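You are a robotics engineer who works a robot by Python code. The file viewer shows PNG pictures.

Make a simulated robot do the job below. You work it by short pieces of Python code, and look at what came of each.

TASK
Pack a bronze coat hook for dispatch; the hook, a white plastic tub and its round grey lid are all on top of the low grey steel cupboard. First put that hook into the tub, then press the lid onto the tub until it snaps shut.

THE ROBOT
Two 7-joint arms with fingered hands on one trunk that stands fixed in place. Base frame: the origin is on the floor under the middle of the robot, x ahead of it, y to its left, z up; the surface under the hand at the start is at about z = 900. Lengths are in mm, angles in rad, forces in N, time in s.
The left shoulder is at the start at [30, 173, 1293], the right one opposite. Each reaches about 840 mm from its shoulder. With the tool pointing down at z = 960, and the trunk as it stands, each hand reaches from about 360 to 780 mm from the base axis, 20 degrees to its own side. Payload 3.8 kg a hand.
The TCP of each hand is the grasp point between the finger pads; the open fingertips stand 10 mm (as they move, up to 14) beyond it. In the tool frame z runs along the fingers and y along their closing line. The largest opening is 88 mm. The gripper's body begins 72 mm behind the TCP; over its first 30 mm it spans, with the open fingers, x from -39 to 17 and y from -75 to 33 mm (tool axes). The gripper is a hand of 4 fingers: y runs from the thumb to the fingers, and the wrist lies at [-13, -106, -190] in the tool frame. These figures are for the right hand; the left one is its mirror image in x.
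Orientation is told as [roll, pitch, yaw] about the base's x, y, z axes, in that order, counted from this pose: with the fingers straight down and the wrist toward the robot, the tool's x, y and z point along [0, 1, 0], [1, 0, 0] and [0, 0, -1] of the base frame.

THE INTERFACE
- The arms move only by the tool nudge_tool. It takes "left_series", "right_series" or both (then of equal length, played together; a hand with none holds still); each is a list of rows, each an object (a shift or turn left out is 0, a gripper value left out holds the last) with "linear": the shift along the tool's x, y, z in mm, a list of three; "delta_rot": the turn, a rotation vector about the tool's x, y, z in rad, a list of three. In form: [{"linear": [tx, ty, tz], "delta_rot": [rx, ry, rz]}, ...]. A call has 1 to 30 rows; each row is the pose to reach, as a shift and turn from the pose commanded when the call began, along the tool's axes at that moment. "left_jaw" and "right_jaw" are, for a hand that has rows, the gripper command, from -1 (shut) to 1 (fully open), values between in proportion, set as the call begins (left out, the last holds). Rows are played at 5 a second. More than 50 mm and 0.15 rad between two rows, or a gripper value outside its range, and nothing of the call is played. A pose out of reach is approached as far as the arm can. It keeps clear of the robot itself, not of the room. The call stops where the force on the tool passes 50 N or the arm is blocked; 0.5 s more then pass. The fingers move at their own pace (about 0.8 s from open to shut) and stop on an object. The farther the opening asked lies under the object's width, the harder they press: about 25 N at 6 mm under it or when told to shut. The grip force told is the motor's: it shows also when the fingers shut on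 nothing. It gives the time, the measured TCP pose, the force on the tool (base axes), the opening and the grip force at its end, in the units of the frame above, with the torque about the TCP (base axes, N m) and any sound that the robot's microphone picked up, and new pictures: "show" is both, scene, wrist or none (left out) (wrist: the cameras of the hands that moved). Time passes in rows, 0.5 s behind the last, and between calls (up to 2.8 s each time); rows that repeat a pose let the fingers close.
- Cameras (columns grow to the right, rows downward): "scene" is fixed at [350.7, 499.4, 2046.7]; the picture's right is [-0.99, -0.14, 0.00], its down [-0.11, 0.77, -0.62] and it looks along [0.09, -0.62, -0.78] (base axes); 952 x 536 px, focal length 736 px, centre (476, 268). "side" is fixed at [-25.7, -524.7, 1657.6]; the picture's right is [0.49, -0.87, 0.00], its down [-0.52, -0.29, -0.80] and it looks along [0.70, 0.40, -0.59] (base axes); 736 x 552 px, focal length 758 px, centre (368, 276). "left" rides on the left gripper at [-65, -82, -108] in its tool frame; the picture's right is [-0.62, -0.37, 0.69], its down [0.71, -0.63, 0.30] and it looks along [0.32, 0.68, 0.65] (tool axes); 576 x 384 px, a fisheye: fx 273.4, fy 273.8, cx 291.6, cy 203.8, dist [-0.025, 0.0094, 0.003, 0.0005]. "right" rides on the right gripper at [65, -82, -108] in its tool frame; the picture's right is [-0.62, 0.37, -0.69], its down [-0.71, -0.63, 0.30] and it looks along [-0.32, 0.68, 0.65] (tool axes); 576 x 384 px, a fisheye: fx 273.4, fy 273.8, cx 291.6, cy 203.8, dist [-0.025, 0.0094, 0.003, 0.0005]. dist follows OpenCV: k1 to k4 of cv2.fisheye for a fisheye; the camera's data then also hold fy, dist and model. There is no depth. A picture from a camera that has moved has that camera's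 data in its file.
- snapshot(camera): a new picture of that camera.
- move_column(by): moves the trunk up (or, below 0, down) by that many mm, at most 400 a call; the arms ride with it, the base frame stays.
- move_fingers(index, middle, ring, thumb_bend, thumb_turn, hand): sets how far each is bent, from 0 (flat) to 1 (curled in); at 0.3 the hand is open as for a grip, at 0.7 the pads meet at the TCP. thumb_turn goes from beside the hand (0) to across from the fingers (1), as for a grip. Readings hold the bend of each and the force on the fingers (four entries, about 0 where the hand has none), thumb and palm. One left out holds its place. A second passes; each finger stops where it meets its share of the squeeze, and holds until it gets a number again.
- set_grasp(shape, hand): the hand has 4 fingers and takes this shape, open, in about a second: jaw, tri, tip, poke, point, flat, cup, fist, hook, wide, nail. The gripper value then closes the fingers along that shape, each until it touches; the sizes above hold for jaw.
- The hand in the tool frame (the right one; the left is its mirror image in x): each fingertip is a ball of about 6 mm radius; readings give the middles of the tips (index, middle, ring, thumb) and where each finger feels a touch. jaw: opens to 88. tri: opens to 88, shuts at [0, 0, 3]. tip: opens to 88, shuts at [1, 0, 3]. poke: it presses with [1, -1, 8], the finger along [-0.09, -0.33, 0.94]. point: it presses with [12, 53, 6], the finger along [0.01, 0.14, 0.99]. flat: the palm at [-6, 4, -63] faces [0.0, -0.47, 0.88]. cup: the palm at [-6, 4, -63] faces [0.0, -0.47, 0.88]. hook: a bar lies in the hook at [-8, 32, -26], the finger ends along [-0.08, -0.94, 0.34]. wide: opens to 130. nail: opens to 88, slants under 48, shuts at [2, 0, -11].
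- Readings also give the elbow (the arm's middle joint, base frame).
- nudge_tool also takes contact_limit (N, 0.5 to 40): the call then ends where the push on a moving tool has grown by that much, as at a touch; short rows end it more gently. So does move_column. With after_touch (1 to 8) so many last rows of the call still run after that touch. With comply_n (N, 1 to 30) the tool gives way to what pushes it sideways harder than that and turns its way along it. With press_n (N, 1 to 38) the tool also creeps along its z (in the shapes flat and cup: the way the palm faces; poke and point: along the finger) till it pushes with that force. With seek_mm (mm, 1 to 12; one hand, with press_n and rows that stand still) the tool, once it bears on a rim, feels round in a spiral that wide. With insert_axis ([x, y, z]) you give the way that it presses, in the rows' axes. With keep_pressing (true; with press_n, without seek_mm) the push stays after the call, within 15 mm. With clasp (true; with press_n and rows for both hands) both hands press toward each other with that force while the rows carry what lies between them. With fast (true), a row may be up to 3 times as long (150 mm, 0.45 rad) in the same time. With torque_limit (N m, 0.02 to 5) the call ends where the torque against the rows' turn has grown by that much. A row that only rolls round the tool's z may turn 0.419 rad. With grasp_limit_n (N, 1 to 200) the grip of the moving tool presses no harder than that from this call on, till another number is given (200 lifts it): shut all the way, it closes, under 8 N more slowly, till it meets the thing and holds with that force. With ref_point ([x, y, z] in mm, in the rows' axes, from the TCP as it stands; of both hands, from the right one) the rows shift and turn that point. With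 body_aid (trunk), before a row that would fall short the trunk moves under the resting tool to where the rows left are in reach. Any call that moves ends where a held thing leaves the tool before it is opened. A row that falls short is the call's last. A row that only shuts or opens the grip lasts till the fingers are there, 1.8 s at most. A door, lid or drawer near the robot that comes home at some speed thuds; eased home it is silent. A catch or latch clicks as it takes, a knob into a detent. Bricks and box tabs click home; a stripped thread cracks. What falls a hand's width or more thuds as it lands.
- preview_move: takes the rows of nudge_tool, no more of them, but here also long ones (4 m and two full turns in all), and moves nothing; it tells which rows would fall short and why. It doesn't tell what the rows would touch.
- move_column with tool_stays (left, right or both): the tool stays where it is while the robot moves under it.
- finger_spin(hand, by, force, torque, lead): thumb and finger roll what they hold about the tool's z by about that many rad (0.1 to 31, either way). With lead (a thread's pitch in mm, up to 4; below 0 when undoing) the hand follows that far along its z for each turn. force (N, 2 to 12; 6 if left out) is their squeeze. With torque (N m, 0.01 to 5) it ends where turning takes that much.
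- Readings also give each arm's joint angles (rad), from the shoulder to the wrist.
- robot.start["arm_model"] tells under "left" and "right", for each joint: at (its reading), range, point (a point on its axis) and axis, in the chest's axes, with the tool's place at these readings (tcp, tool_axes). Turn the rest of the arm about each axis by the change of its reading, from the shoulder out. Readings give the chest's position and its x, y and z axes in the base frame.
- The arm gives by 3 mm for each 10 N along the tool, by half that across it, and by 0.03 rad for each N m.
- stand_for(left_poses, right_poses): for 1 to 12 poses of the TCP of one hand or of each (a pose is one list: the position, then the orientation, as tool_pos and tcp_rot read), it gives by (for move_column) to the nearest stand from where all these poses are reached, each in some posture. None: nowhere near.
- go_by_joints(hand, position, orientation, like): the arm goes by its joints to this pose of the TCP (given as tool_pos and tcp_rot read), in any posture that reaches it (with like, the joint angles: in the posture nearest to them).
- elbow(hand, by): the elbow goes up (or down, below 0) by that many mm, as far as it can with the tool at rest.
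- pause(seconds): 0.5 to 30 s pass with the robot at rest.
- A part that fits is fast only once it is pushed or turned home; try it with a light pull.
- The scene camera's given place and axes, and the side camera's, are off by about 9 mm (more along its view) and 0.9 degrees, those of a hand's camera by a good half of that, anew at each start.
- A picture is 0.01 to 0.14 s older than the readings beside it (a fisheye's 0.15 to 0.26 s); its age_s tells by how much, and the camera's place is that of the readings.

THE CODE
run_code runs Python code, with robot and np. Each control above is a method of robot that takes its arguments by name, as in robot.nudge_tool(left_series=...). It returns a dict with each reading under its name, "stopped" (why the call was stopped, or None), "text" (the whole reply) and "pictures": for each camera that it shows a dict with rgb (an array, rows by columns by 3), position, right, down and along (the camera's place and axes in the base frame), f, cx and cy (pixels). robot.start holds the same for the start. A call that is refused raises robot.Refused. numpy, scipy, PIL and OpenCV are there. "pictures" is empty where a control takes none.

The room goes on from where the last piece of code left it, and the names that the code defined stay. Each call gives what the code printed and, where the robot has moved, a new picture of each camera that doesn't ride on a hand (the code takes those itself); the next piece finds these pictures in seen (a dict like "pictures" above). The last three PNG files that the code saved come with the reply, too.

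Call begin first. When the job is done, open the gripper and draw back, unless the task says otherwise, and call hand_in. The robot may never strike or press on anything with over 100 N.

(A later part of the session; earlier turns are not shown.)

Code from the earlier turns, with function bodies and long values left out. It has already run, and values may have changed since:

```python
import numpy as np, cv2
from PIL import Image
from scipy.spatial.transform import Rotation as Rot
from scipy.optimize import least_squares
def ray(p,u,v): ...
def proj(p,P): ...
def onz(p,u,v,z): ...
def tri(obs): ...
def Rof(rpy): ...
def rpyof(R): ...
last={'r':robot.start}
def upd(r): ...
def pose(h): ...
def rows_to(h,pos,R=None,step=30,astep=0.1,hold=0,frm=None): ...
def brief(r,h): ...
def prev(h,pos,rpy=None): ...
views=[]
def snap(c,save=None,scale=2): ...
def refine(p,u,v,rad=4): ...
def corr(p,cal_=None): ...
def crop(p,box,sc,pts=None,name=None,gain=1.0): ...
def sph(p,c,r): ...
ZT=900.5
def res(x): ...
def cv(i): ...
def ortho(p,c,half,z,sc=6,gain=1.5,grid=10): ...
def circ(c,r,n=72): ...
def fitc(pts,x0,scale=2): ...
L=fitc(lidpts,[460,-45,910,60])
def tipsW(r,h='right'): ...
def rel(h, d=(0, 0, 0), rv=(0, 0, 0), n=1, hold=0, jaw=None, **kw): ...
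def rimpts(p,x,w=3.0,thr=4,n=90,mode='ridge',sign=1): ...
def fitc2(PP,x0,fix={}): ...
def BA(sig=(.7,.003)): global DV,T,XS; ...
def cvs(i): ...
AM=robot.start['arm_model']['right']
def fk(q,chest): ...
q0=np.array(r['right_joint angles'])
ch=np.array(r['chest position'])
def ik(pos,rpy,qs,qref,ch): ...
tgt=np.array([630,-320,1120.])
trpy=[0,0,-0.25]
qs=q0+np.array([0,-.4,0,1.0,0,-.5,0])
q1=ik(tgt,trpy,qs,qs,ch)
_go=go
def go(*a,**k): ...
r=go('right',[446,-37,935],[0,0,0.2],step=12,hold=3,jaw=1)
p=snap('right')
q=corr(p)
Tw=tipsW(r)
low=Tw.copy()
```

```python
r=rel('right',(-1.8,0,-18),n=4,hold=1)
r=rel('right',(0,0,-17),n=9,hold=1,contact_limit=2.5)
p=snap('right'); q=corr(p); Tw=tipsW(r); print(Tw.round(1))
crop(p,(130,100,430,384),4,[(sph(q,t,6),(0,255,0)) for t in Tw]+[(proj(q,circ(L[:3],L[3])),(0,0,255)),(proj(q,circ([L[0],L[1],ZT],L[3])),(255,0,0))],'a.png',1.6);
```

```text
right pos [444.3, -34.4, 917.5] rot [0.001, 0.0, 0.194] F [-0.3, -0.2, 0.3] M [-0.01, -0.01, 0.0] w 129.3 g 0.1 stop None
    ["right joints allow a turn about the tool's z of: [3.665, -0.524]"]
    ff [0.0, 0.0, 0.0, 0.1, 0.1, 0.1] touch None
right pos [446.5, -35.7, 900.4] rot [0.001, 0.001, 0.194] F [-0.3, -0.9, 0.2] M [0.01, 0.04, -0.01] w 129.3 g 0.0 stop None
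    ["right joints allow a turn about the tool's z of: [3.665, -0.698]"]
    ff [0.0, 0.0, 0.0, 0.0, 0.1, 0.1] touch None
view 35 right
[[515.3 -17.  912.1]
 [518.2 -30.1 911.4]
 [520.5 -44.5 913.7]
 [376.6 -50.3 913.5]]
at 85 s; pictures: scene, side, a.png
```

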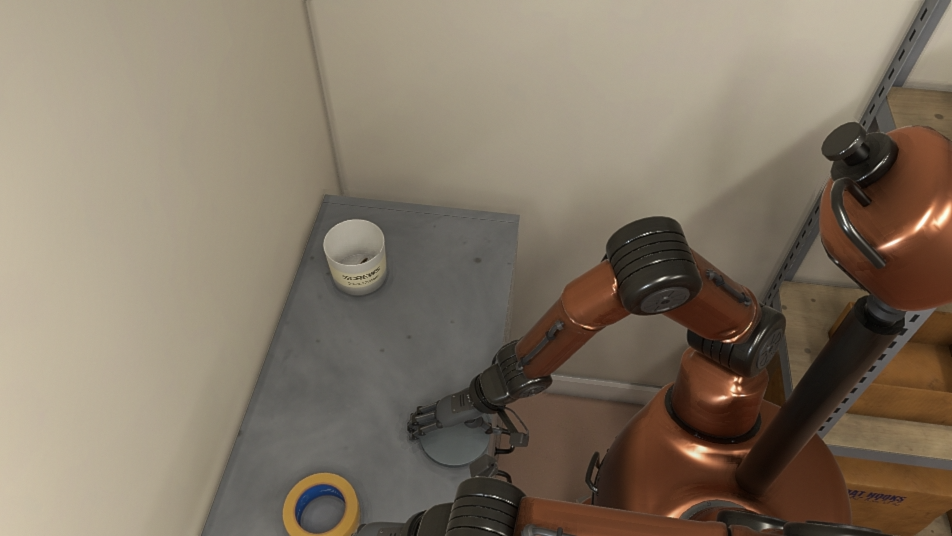

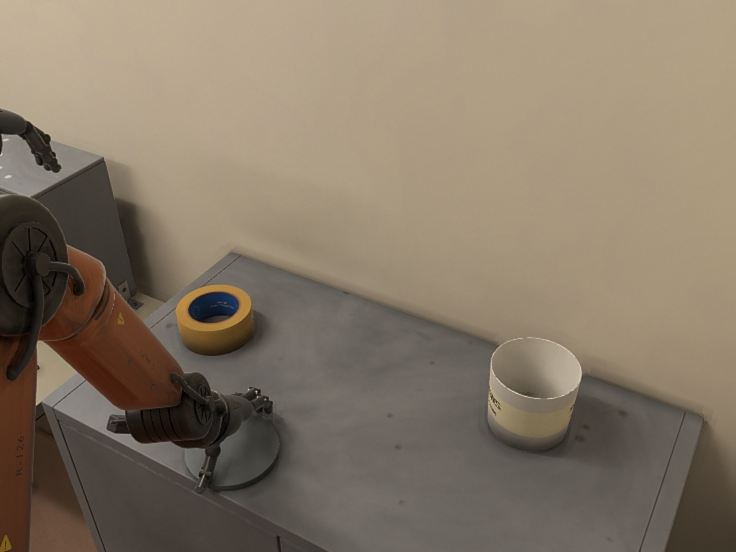

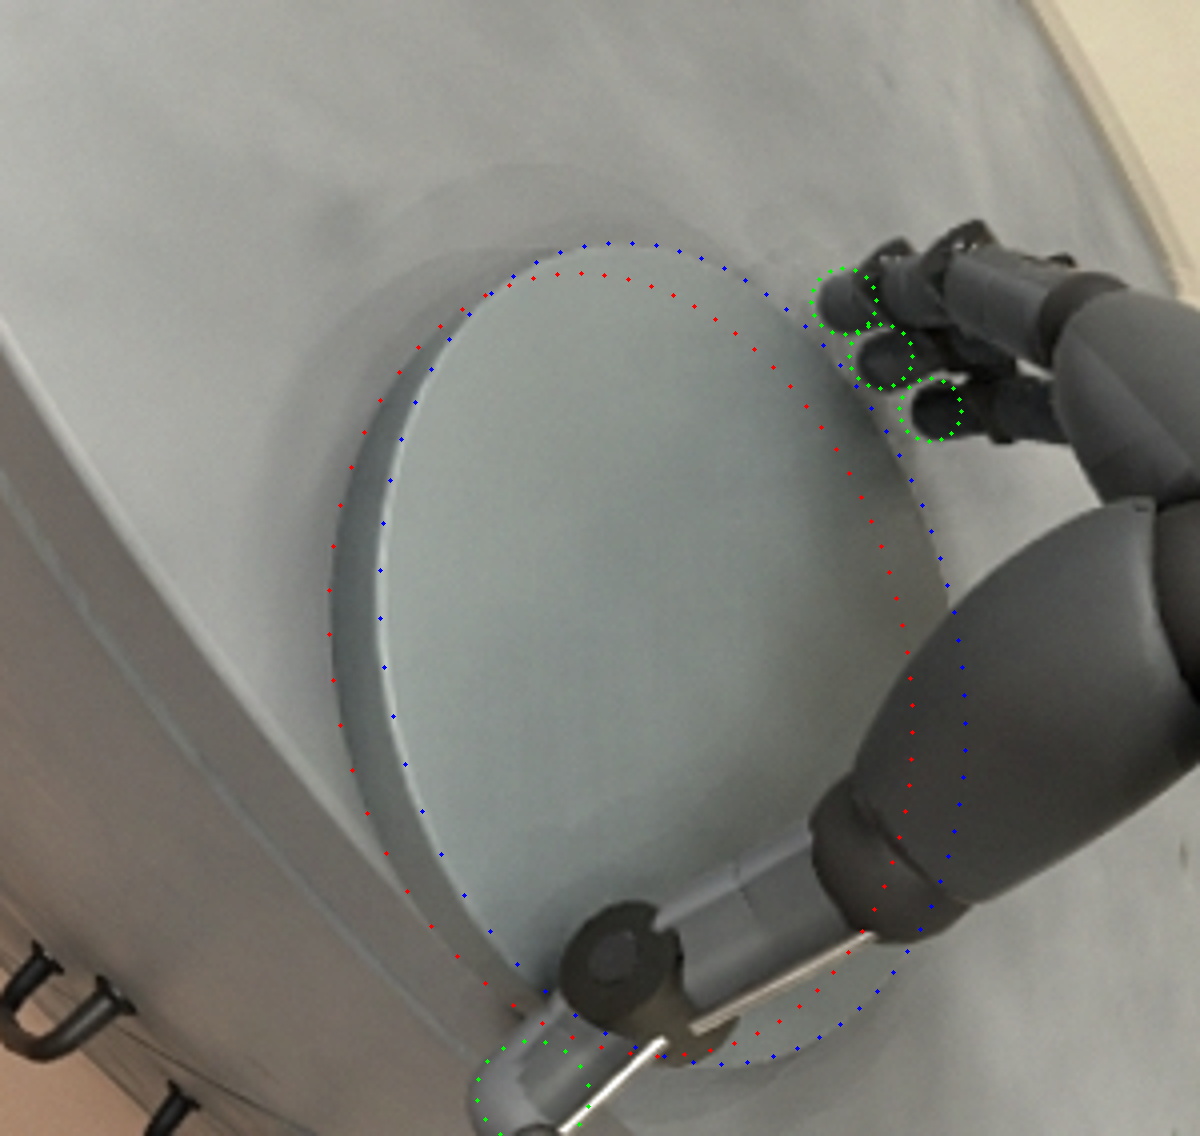

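```python
r=rel('right',(-0.5,0,-2),n=2,hold=1,contact_limit=2.5)
r=rel('right',hold=8,jaw=-1,grasp_limit_n=10); print(r['right_fingertips'],r['right_bend'])
p=snap('right'); q=corr(p); Tw=tipsW(r); print(Tw.round(1))
crop(p,(130,100,430,384),4,[(sph(q,t,6),(0,255,0)) for t in Tw]+[(proj(q,circ(L[:3],L[3])),(0,0,255)),(proj(q,circ([L[0],L[1],ZT],L[3])),(255,0,0))],'a.png',1.6)
p=snap('side'); crop(p,(150,380,310,510),6,None,'b.png',1.5);
```

```text
right pos [443.4, -36.4, 899.3] rot [0.001, 0.0, 0.194] F [-1.1, -0.1, 0.4] M [0.02, 0.02, -0.03] w 129.3 g 0.1 stop None
    ["right joints allow a turn about the tool's z of: [3.665, -0.698]"]
    ff [0.0, 0.0, 0.1, 0.0, 0.0, 0.0] touch None
right pos [444.2, -35.5, 901.1] rot [0.001, -0.002, 0.194] F [0.9, 0.4, 4.8] M [0.0, 0.0, 0.0] w 117.0 g 4.9 stop None
    ["right joints allow a turn about the tool's z of: [3.665, -0.698]"]
    ff [3.5, 0.8, 1.2, 0.1, 4.3, 0.0] touch [[3.4, 57.4, -10.5], [-7.6, 64.5, 0.0], [-22.9, 54.4, -8.9], [-1.2, -60.4, -10.2]]
[[5.7, 61.6, -5.4], [-9.5, 63.6, -5.4], [-22.4, 60.0, -5.3], [0.3, -68.2, -10.2]] [0.21, 0.22, 0.22, 0.0, 1.0]
view 36 right
[[503.5 -18.  906.6]
 [508.4 -32.6 906.6]
 [507.4 -45.9 906.5]
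 [377.2 -48.4 911.2]]
view 37 side
at 88 s; pictures: scene, side, a.png, b.png
```

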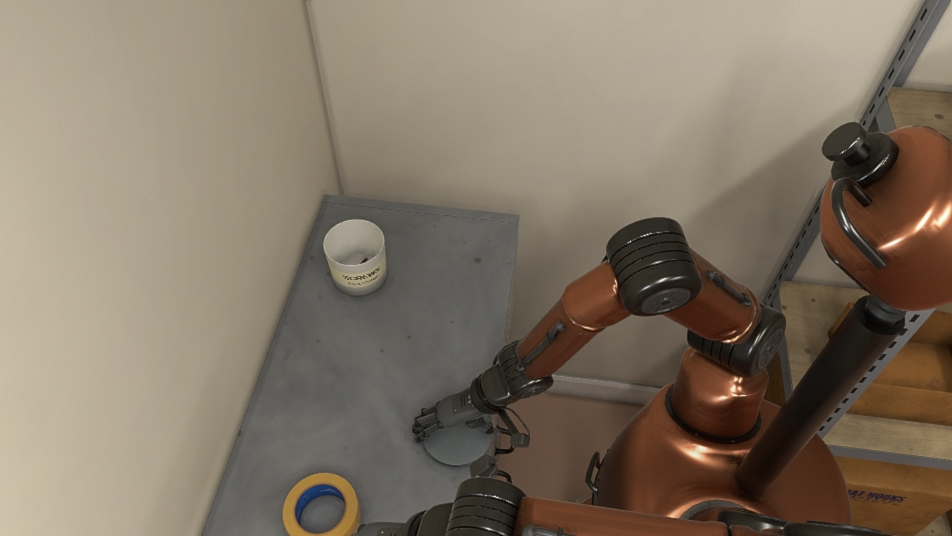

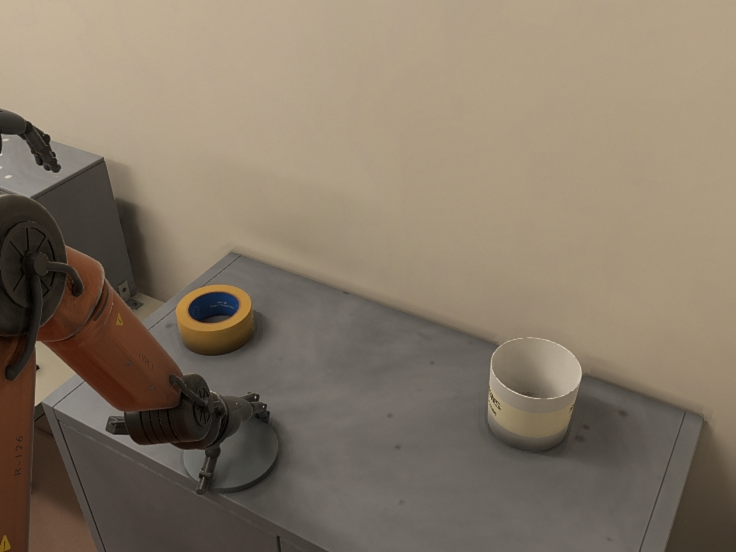

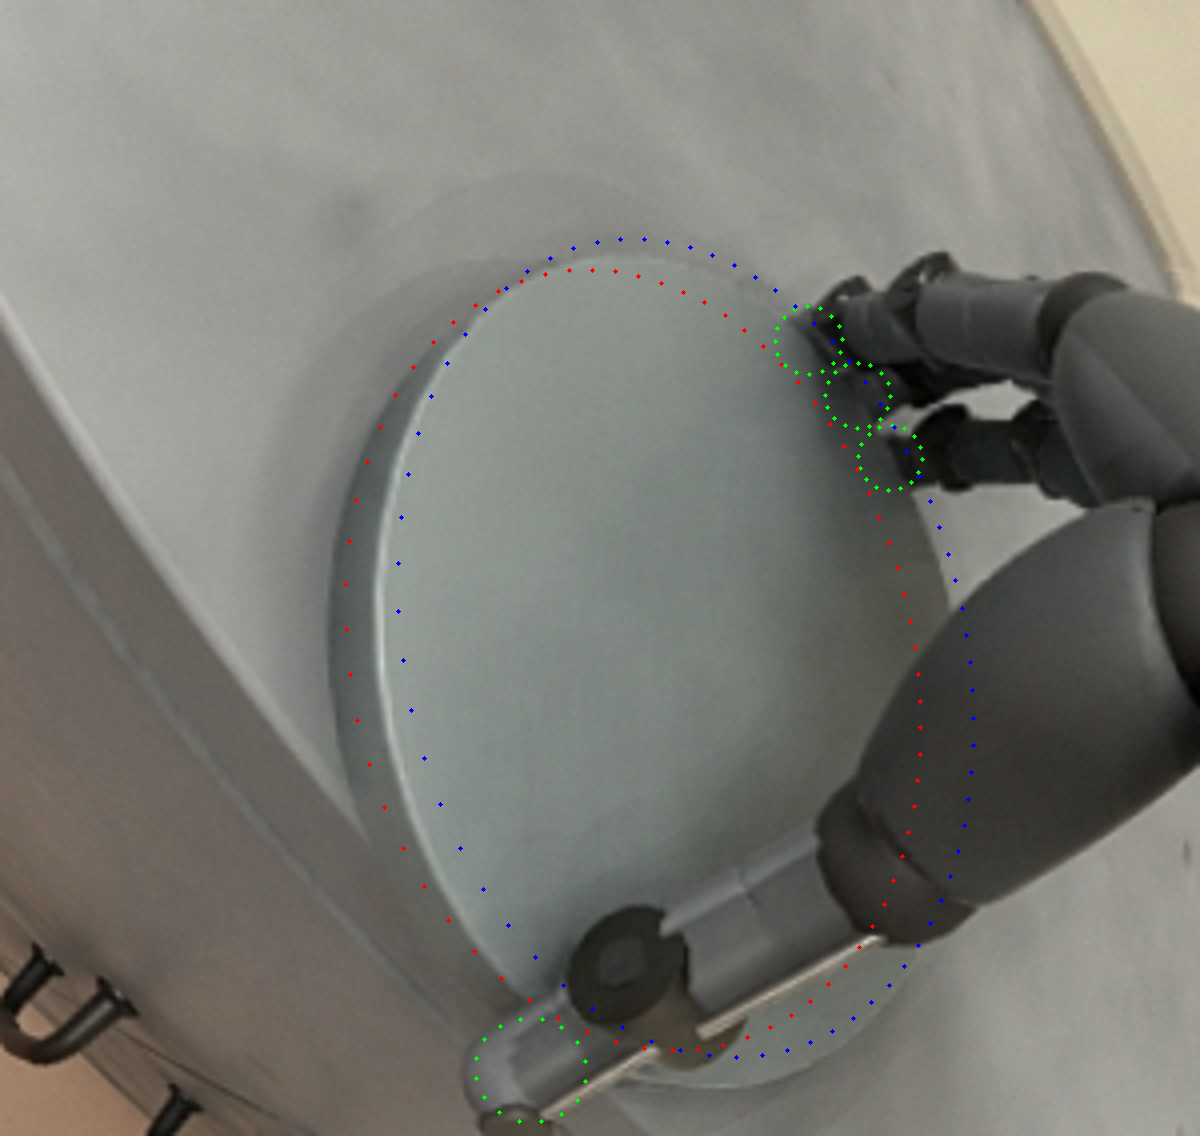

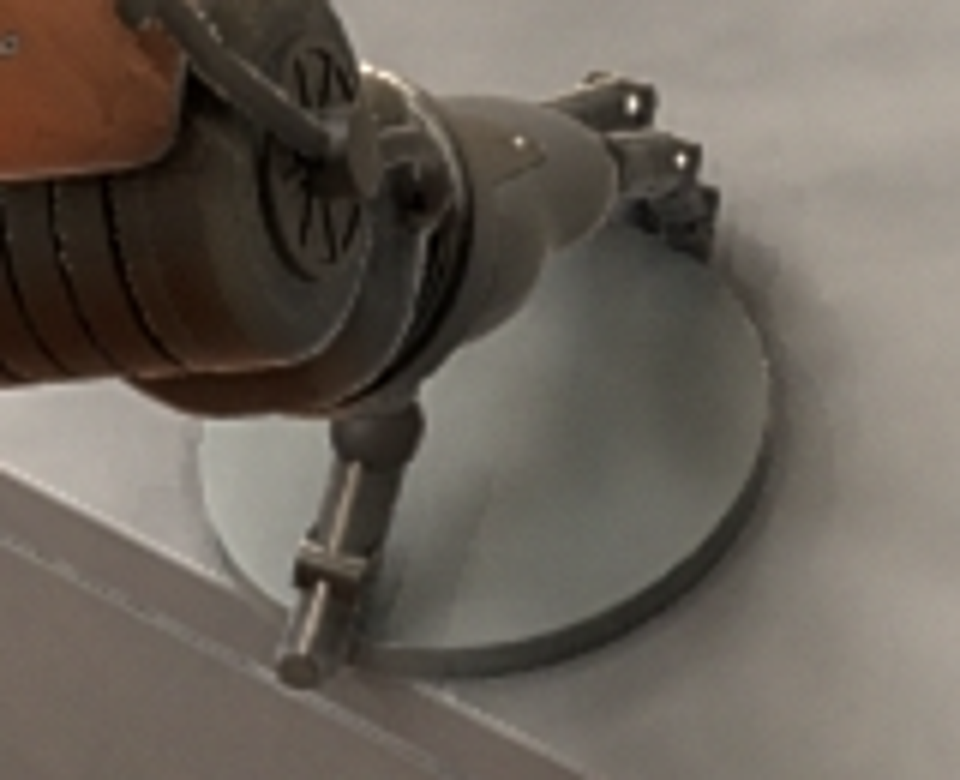

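```python
r=rel('right',(0,0,1.0),hold=4,jaw=1)
_,Rc=pose('right'); ax=Rc[:,0]
# sign: thumb (tool -y) must go down
sgn=1 if np.cross(ax,-Rc[:,1])[2]<0 else -1
print(sgn)
r=rel('right',(0,0,-2.3),rv=sgn*0.05*ax,n=3,hold=1,contact_limit=2.5); print(tipsW(r).round(1))
r=rel('right',hold=8,jaw=-1,grasp_limit_n=10); print(r['right_fingertips'],r['right_bend'])
p=snap('right'); q=corr(p); Tw=tipsW(r); print(Tw.round(1))
crop(p,(130,100,430,384),4,[(sph(q,t,6),(0,255,0)) for t in Tw],'a.png',1.6);
```

```text
right pos [442.5, -36.1, 899.3] rot [0.001, 0.001, 0.194] F [0.6, 0.2, -0.4] M [0.02, 0.02, 0.0] w 129.7 g 0.0 stop None
    ["right joints allow a turn about the tool's z of: [3.665, -0.698]"]
    ff [0.1, 0.1, 0.0, 0.0, 0.1, 0.0] touch None
-1
right pos [444.3, -37.0, 899.8] rot [0.003, -0.036, 0.192] F [0.0, 0.5, -0.4] M [0.02, 0.0, 0.0] w 129.8 g 0.1 stop stopped in row 4 (right hand): the force on the tool changed by as much as was asked; the commanded pose now lies on the row's line, as far along as the tool got
    ["right joints allow a turn about the tool's z of: [1.222, -0.698]", "stopped in row 4 (right hand): the force on the tool changed by as much as was asked; the commanded pose now lies on the row's line, as far along as the tool got"]
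    ff [0.1, 0.0, 0.0, 0.0, 0.3, 0.1] touch None
[[511.4 -19.2 914.7]
 [515.7 -31.6 913.5]
 [519.3 -45.3 917.6]
 [375.3 -51.9 911.2]]
right pos [443.4, -35.5, 901.4] rot [0.003, -0.036, 0.192] F [0.1, 0.5, 2.6] M [-0.05, 0.07, 0.0] w 121.6 g 5.3 stop None
    ["right joints allow a turn about the tool's z of: [1.222, -0.698]"]
    ff [2.0, 1.2, 1.3, 0.1, 4.3, 0.0] touch [[4.4, 59.7, -9.1], [-9.5, 59.4, -5.9], [-22.2, 57.8, -8.6], [-0.8, -57.4, -11.8]]
[[5.1, 64.0, -7.1], [-9.3, 65.1, -6.0], [-22.9, 61.8, -7.2], [-0.9, -67.4, -10.0]] [0.2, 0.2, 0.2, 0.0, 1.0]
view 38 right
[[505.  -18.4 910.8]
 [508.8 -32.3 909.7]
 [508.1 -46.3 910.8]
 [377.1 -49.3 909. ]]
at 93 s; pictures: scene, side, a.png
```

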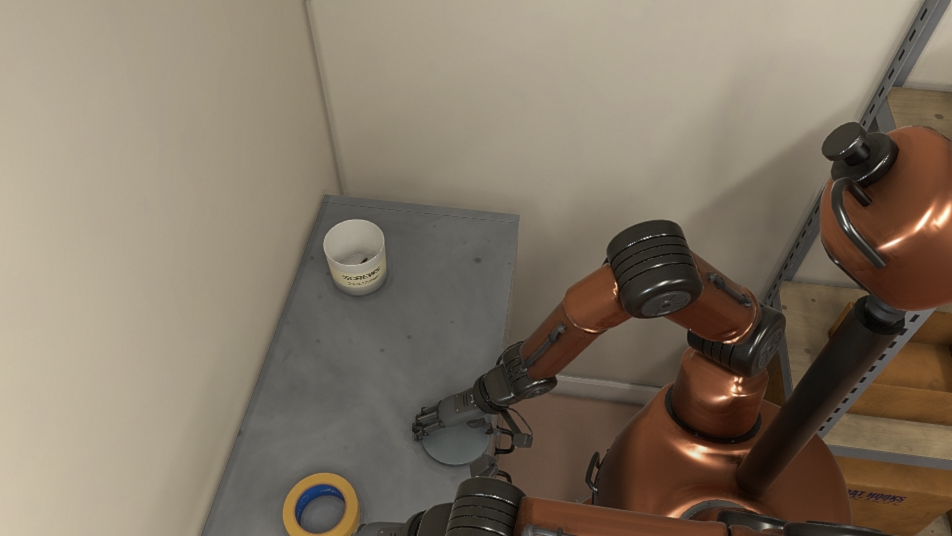

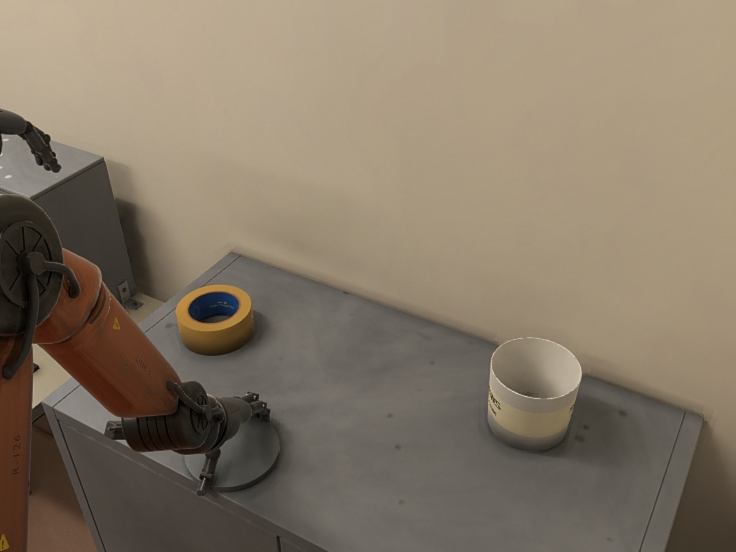

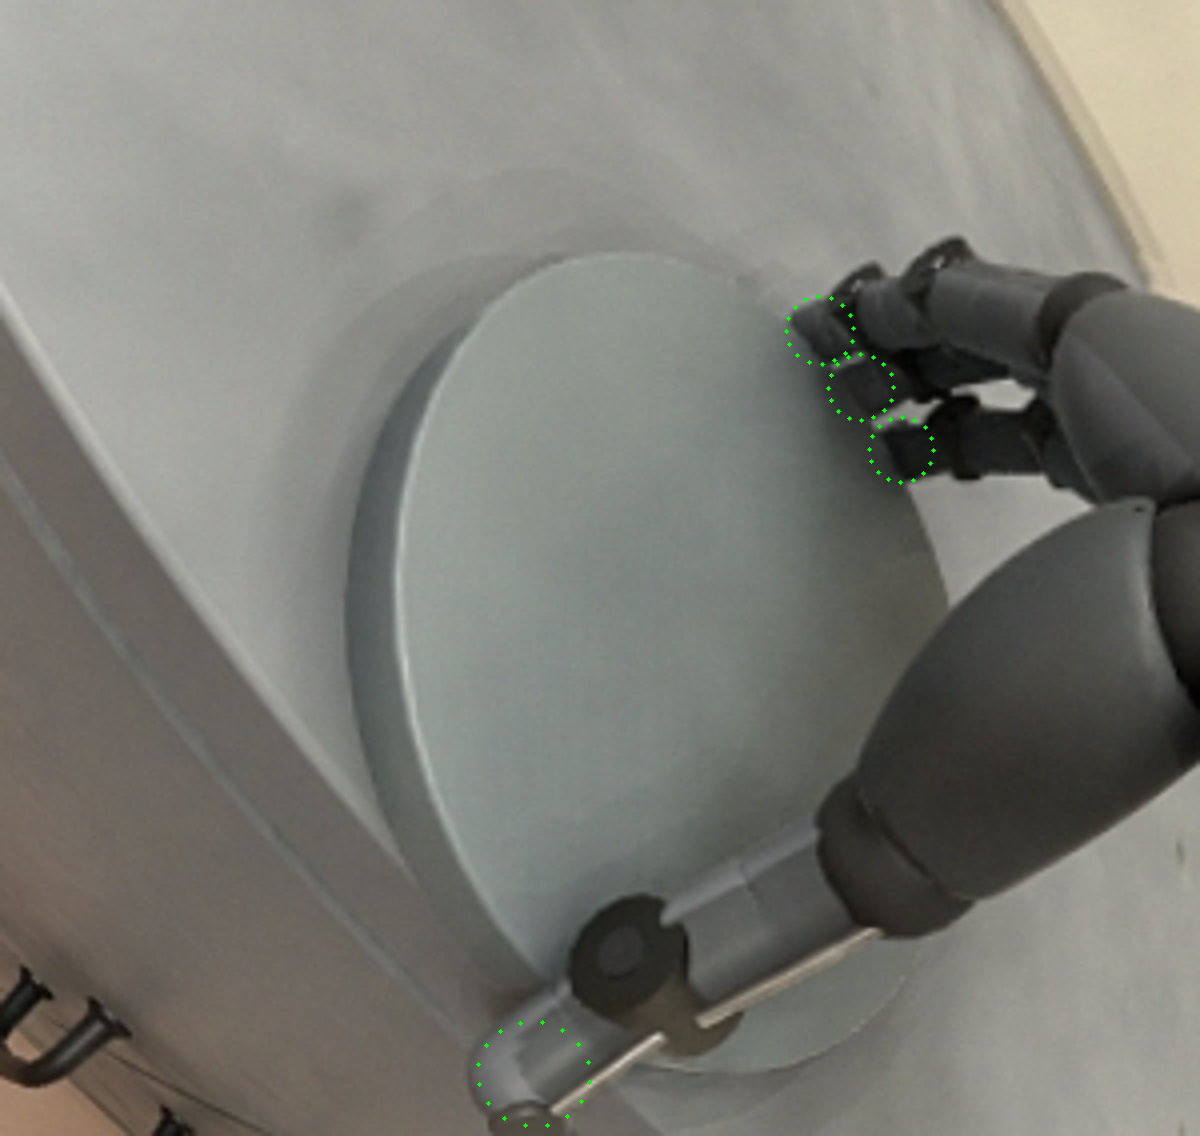

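```python
r=rel('right',(-0.5,0,0.5),hold=4,jaw=1)
r=rel('right',(-0.5,0,-3.5),n=4,hold=2); print(tipsW(r).round(1))
r=rel('right',hold=8,jaw=-1,grasp_limit_n=10); print(r['right_fingertips'],r['right_bend'])
p=snap('right'); q=corr(p); Tw=tipsW(r); print(Tw.round(1))
crop(p,(130,100,430,384),4,[(sph(q,t,6),(0,255,0)) for t in Tw],'a.png',1.6);
```

```text
right pos [443.3, -36.5, 899.5] rot [0.003, -0.036, 0.192] F [-0.2, -1.2, -0.4] M [-0.02, 0.03, 0.01] w 128.2 g 0.1 stop None
    ["right joints allow a turn about the tool's z of: [1.222, -0.698]"]
    ff [0.0, 0.0, 0.0, 0.0, 0.7, 0.0] touch [None, None, None, [0.2, -56.9, -12.9]]
right pos [442.4, -35.0, 896.9] rot [0.003, -0.032, 0.194] F [-1.1, 0.0, 2.2] M [-0.01, 0.15, 0.05] w 127.1 g 0.1 stop None
    ["right joints allow a turn about the tool's z of: [1.047, -0.698]"]
    ff [0.1, 0.1, 0.0, 0.0, 2.2, 0.0] touch [None, None, None, [0.5, -56.3, -16.2]]
[[508.  -16.8 910.4]
 [511.6 -31.4 908.3]
 [511.9 -46.2 908.2]
 [373.  -48.4 907. ]]
right pos [443.2, -35.2, 896.9] rot [0.006, -0.035, 0.191] F [0.6, 1.2, 4.2] M [-0.03, 0.13, -0.06] w 123.0 g 4.5 stop None
    ["right joints allow a turn about the tool's z of: [1.047, -0.698]"]
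    ff [1.6, 1.7, 1.7, 0.0, 5.0, 0.0] touch [[5.4, 58.7, -11.4], [-8.4, 60.3, -5.4], [-21.2, 57.8, -9.7], [-1.0, -56.6, -14.7]]
[[5.1, 64.4, -8.6], [-9.0, 64.5, -6.7], [-23.1, 63.3, -6.8], [-0.4, -70.0, -12.2]] [0.19, 0.2, 0.2, 0.0, 1.0]
view 39 right
[[505.1 -18.1 907.8]
 [508.  -31.9 905.8]
 [509.5 -46.  905.8]
 [374.2 -49.  906.6]]
at 98 s; pictures: scene, side, a.png
```

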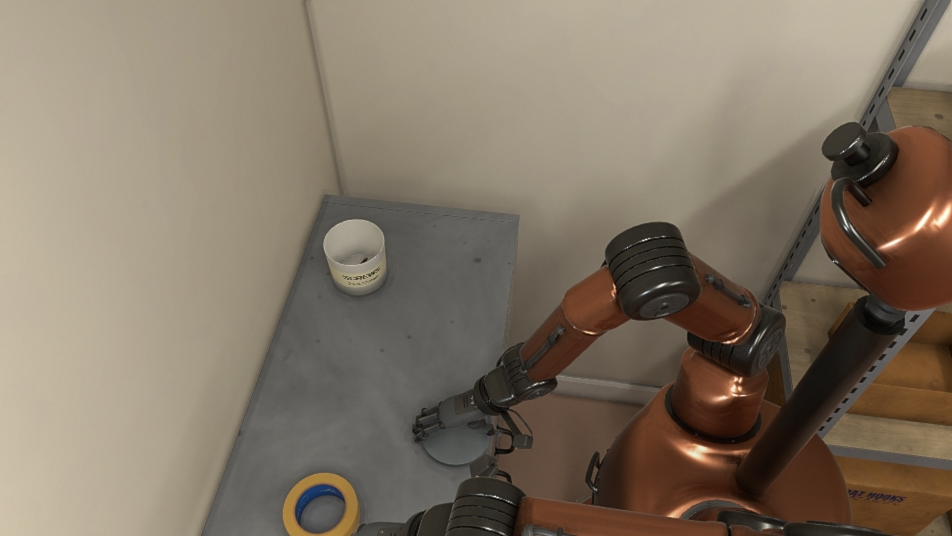

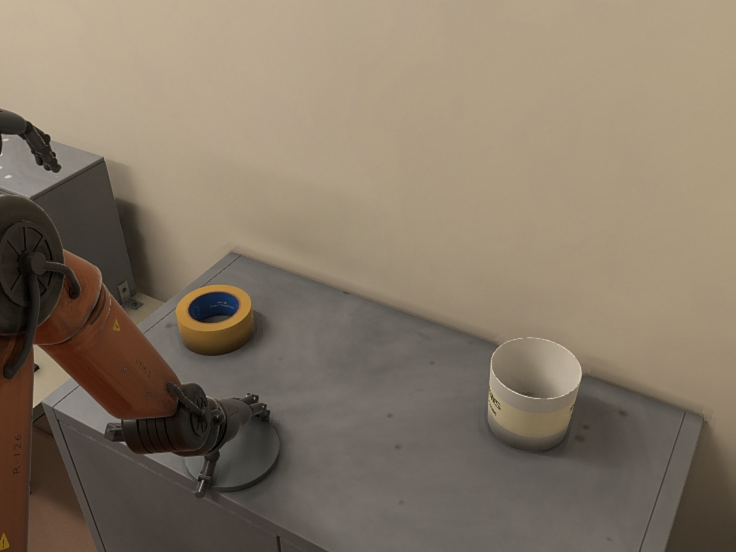

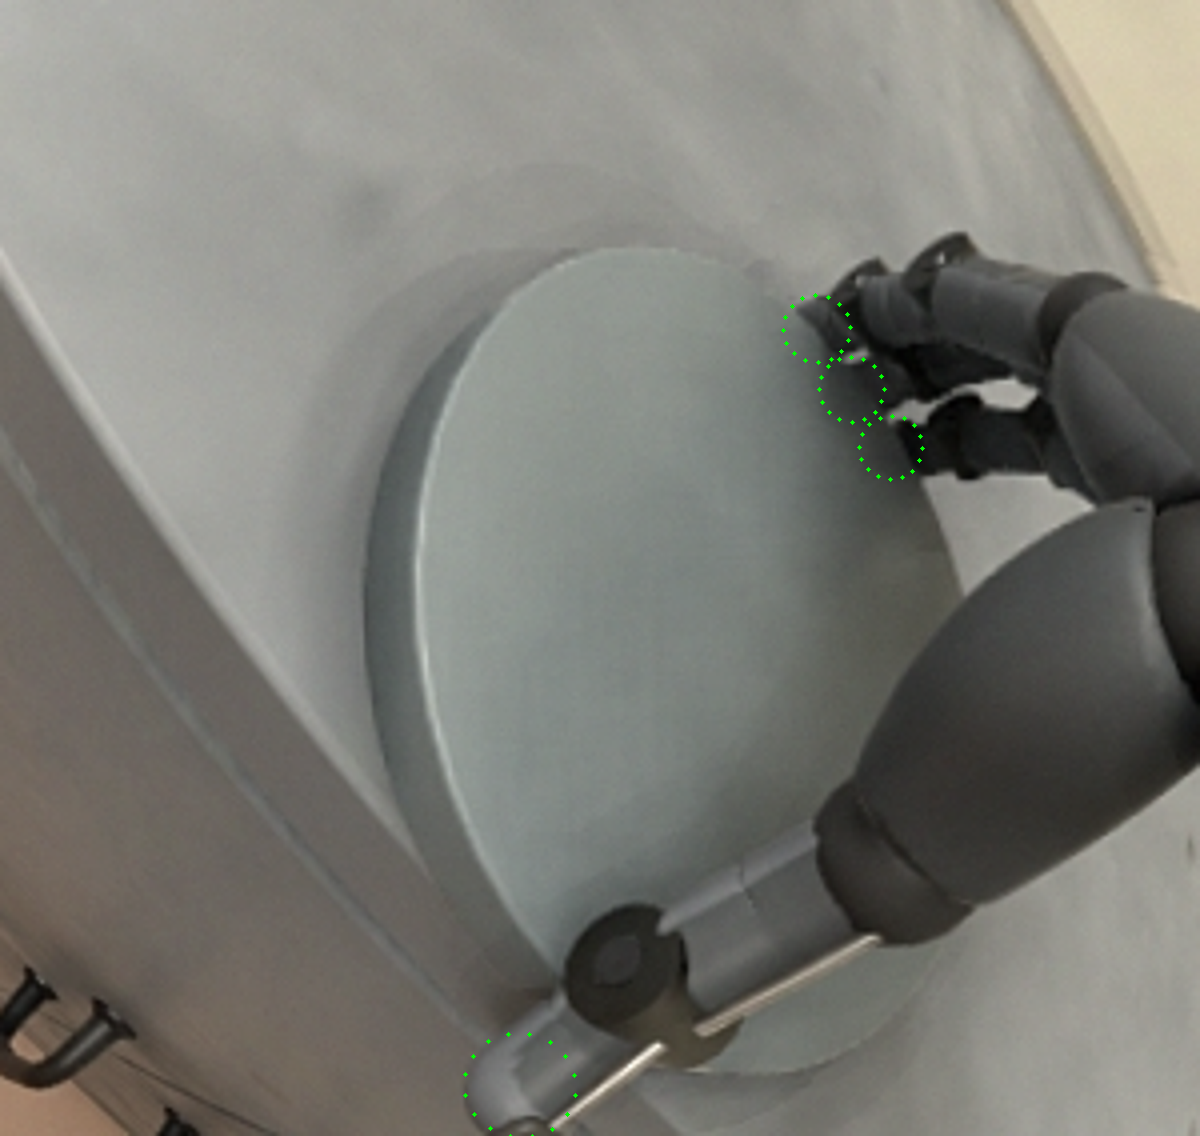

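```python
r=rel('right',(0,0,7),n=7,hold=3); print(r['right_fingertips'],r['right_bend'])
p=snap('right'); q=corr(p); Tw=tipsW(r); print(Tw.round(1))
crop(p,(130,100,430,384),4,[(sph(q,t,6),(0,255,0)) for t in Tw],'a.png',1.6)
p=snap('side'); crop(p,(150,380,310,510),6,None,'b.png',1.5);
```

```text
right pos [443.3, -35.9, 904.7] rot [0.003, -0.032, 0.192] F [-1.0, 0.3, 2.5] M [-0.02, 0.17, 0.04] w 115.3 g 5.7 stop None
    ["right joints allow a turn about the tool's z of: [1.222, -0.698]"]
    ff [2.6, 2.6, 0.3, 0.0, 6.4, 0.1] touch [[5.5, 56.6, -8.5], [-9.5, 57.8, -4.0], [-22.3, 56.4, -6.6], [0.8, -59.0, -9.2]]
[[6.2, 60.6, -4.7], [-9.7, 62.0, -4.2], [-23.3, 60.4, -6.4], [-0.4, -65.5, -8.5]] [0.22, 0.22, 0.22, 0.0, 1.0]
view 40 right
[[501.4 -18.3 911.4]
 [505.9 -33.6 910.9]
 [506.8 -47.3 913. ]
 [378.9 -48.9 911.1]]
view 41 side
at 101 s; pictures: scene, side, a.png, b.png
```

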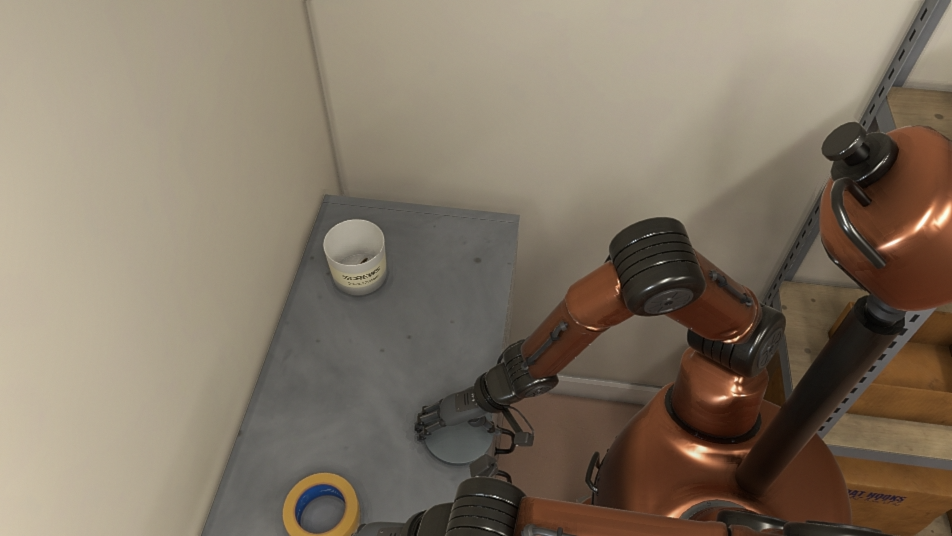

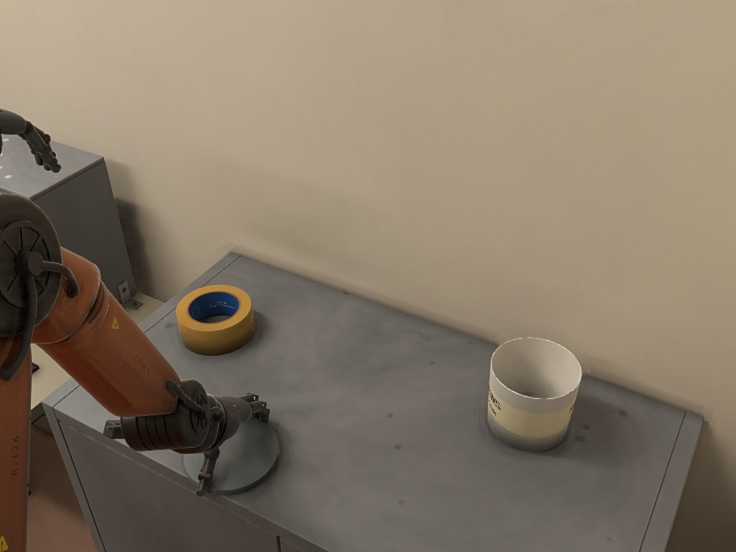

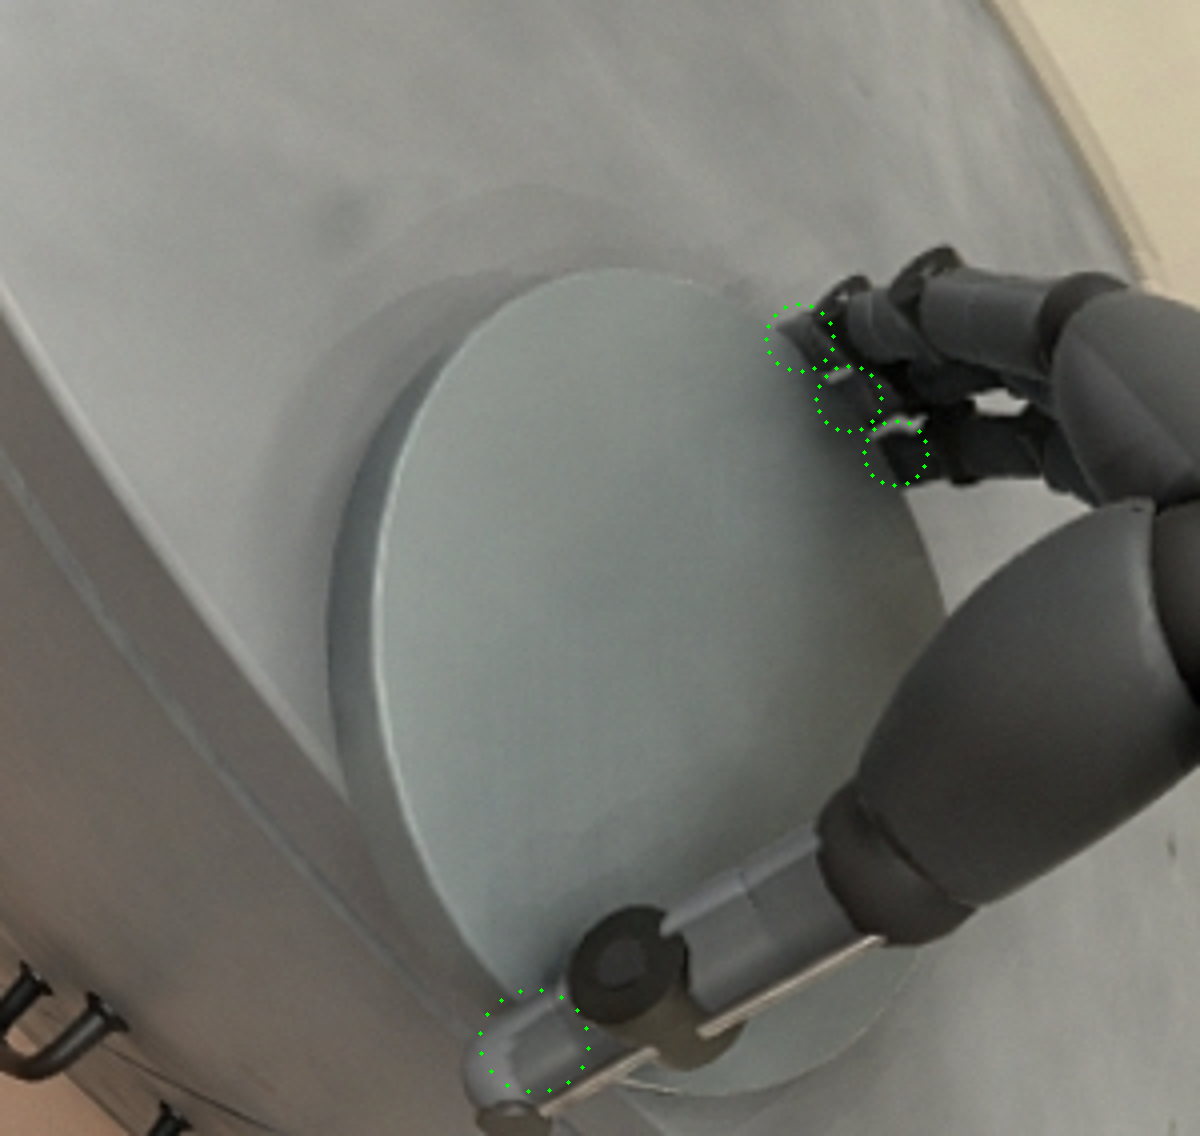

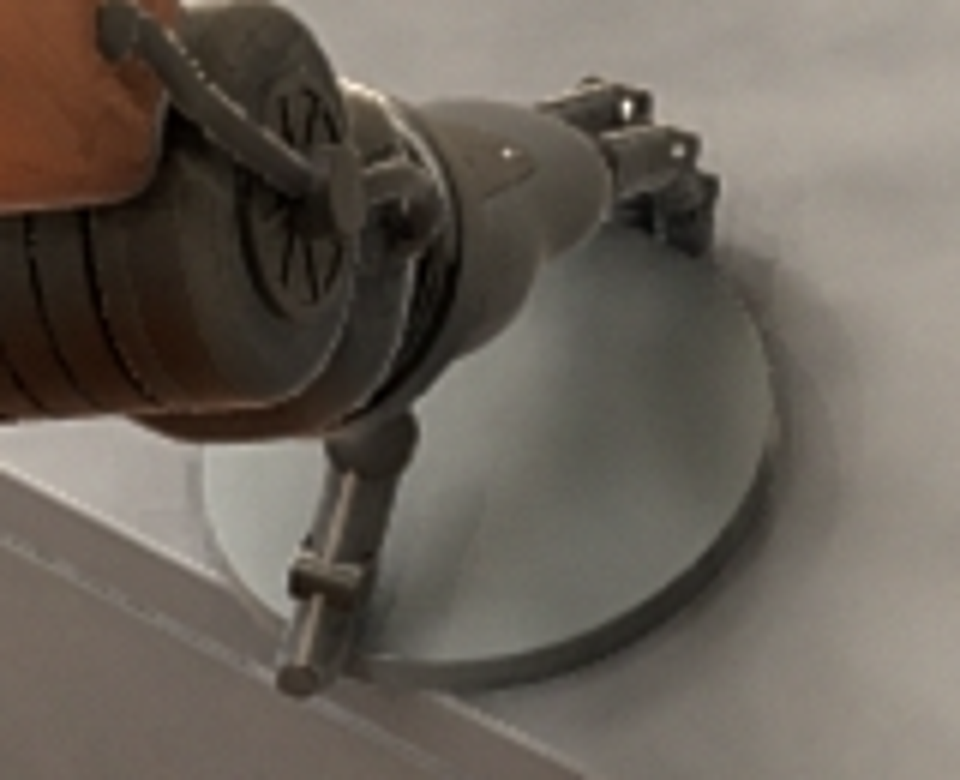

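```python
r=rel('right',(0,0,-3.5),n=4,hold=1)
r=rel('right',hold=4,jaw=1)
r=rel('right',(0,0,50),n=6,hold=2)
p=snap('right'); VL=len(views)-1
def toolcam(p):
    q=corr(p); R=p['tR']; t=dict(q)
    t['position']=R.T@(q['position']-p['tp'])
    for k in('right','down','along'): t[k]=R.T@q[k]
    return t
def onx(p,u,v,x):
    o,d=ray(toolcam(p),u,v); return (o+d*(x-o[0])/d[0]).round(1)
def sideview(p,x,sc=4,gain=2.0):
    ys=np.arange(-90,110,1/sc); zs=np.arange(-100,20,1/sc)
    Y,Z=np.meshgrid(ys,zs); uv=proj(toolcam(p),np.stack([np.full(Y.size,x),Y.ravel(),Z.ravel()],1)).reshape(*Y.shape,2).astype(np.float32)
    im=cv2.remap(np.clip(p['rgb']*gain,0,255).astype(np.uint8),uv[...,0],uv[...,1],cv2.INTER_CUBIC)
    for y in range(-80,110,20):
        cv2.putText(im,str(y),(int((y+90)*sc)-10,10),0,.35,(255,255,0))
        for z in range(-80,20,20): cv2.circle(im,(int((y+90)*sc),int((z+100)*sc)),1,(0,255,255),-1)
    return im
ims=[sideview(p,2)]
for f,t in [(0.15,0.15),(0.08,0.3),(0.0,0.4)]:
    r=upd(robot.move_fingers(index=f,middle=f,ring=f,thumb_bend=t,thumb_turn=1.0,hand='right')); r=upd(robot.pause(seconds=0.5))
    tp=np.array(r['right_fingertips']); print(f,t,r['right_bend'],tp.tolist(),np.linalg.norm(tp[1]-tp[3]).round(1))
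    ims.append(sideview(snap('right'),2))
Image.fromarray(np.vstack([np.hstack(ims[:2]),np.hstack(ims[2:])])).save('a.png')
```

```text
right pos [441.9, -36.2, 902.6] rot [0.005, -0.027, 0.195] F [-0.3, -0.2, 8.5] M [-0.06, 0.49, -0.01] w 111.8 g 9.7 stop None
    ["right joints allow a turn about the tool's z of: [1.222, -0.698]"]
    ff [6.6, 5.6, 3.3, 0.1, 17.8, 0.0] touch [[4.3, 57.4, -8.4], [-9.4, 59.2, -3.7], [-22.0, 57.1, -7.2], [0.0, -58.2, -9.2]]
right pos [443.9, -34.7, 905.6] rot [0.006, -0.014, 0.194] F [0.6, 1.3, 0.3] M [-0.01, -0.01, 0.0] w 129.8 g 0.1 stop None
    ["right joints allow a turn about the tool's z of: [1.222, -0.698]"]
    ff [0.0, 0.0, 0.0, 0.0, 0.0, 0.1] touch None
right pos [441.7, -36.6, 949.9] rot [0.004, -0.037, 0.195] F [-0.2, -0.4, 0.6] M [0.01, 0.01, 0.03] w 129.8 g 0.2 stop None
    ["right joints allow a turn about the tool's z of: [3.665, -0.524]"]
    ff [0.0, 0.0, 0.1, 0.0, 0.0, 0.0] touch None
view 42 right
0.15 0.15 [0.15, 0.2, 0.17, 0.19, 0.96] [[6.8, 66.5, -6.5], [-9.3, 64.4, -0.8], [-24.4, 66.0, -7.1], [1.1, -59.6, -2.7]] 124.4
view 43 right
0.08 0.3 [0.09, 0.11, 0.08, 0.31, 0.99] [[7.9, 71.7, -10.6], [-9.2, 76.6, -6.3], [-26.1, 75.2, -13.8], [-0.1, -49.8, 0.8]] 126.9
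view 44 right
0.0 0.4 [0.09, 0.0, 0.0, 0.32, 1.0] [[9.3, 70.5, -10.0], [-8.9, 90.3, -17.5], [-27.2, 82.3, -19.7], [-0.1, -49.3, 1.0]] 141.1
view 45 right
at 112 s; pictures: scene, side, a.png
```

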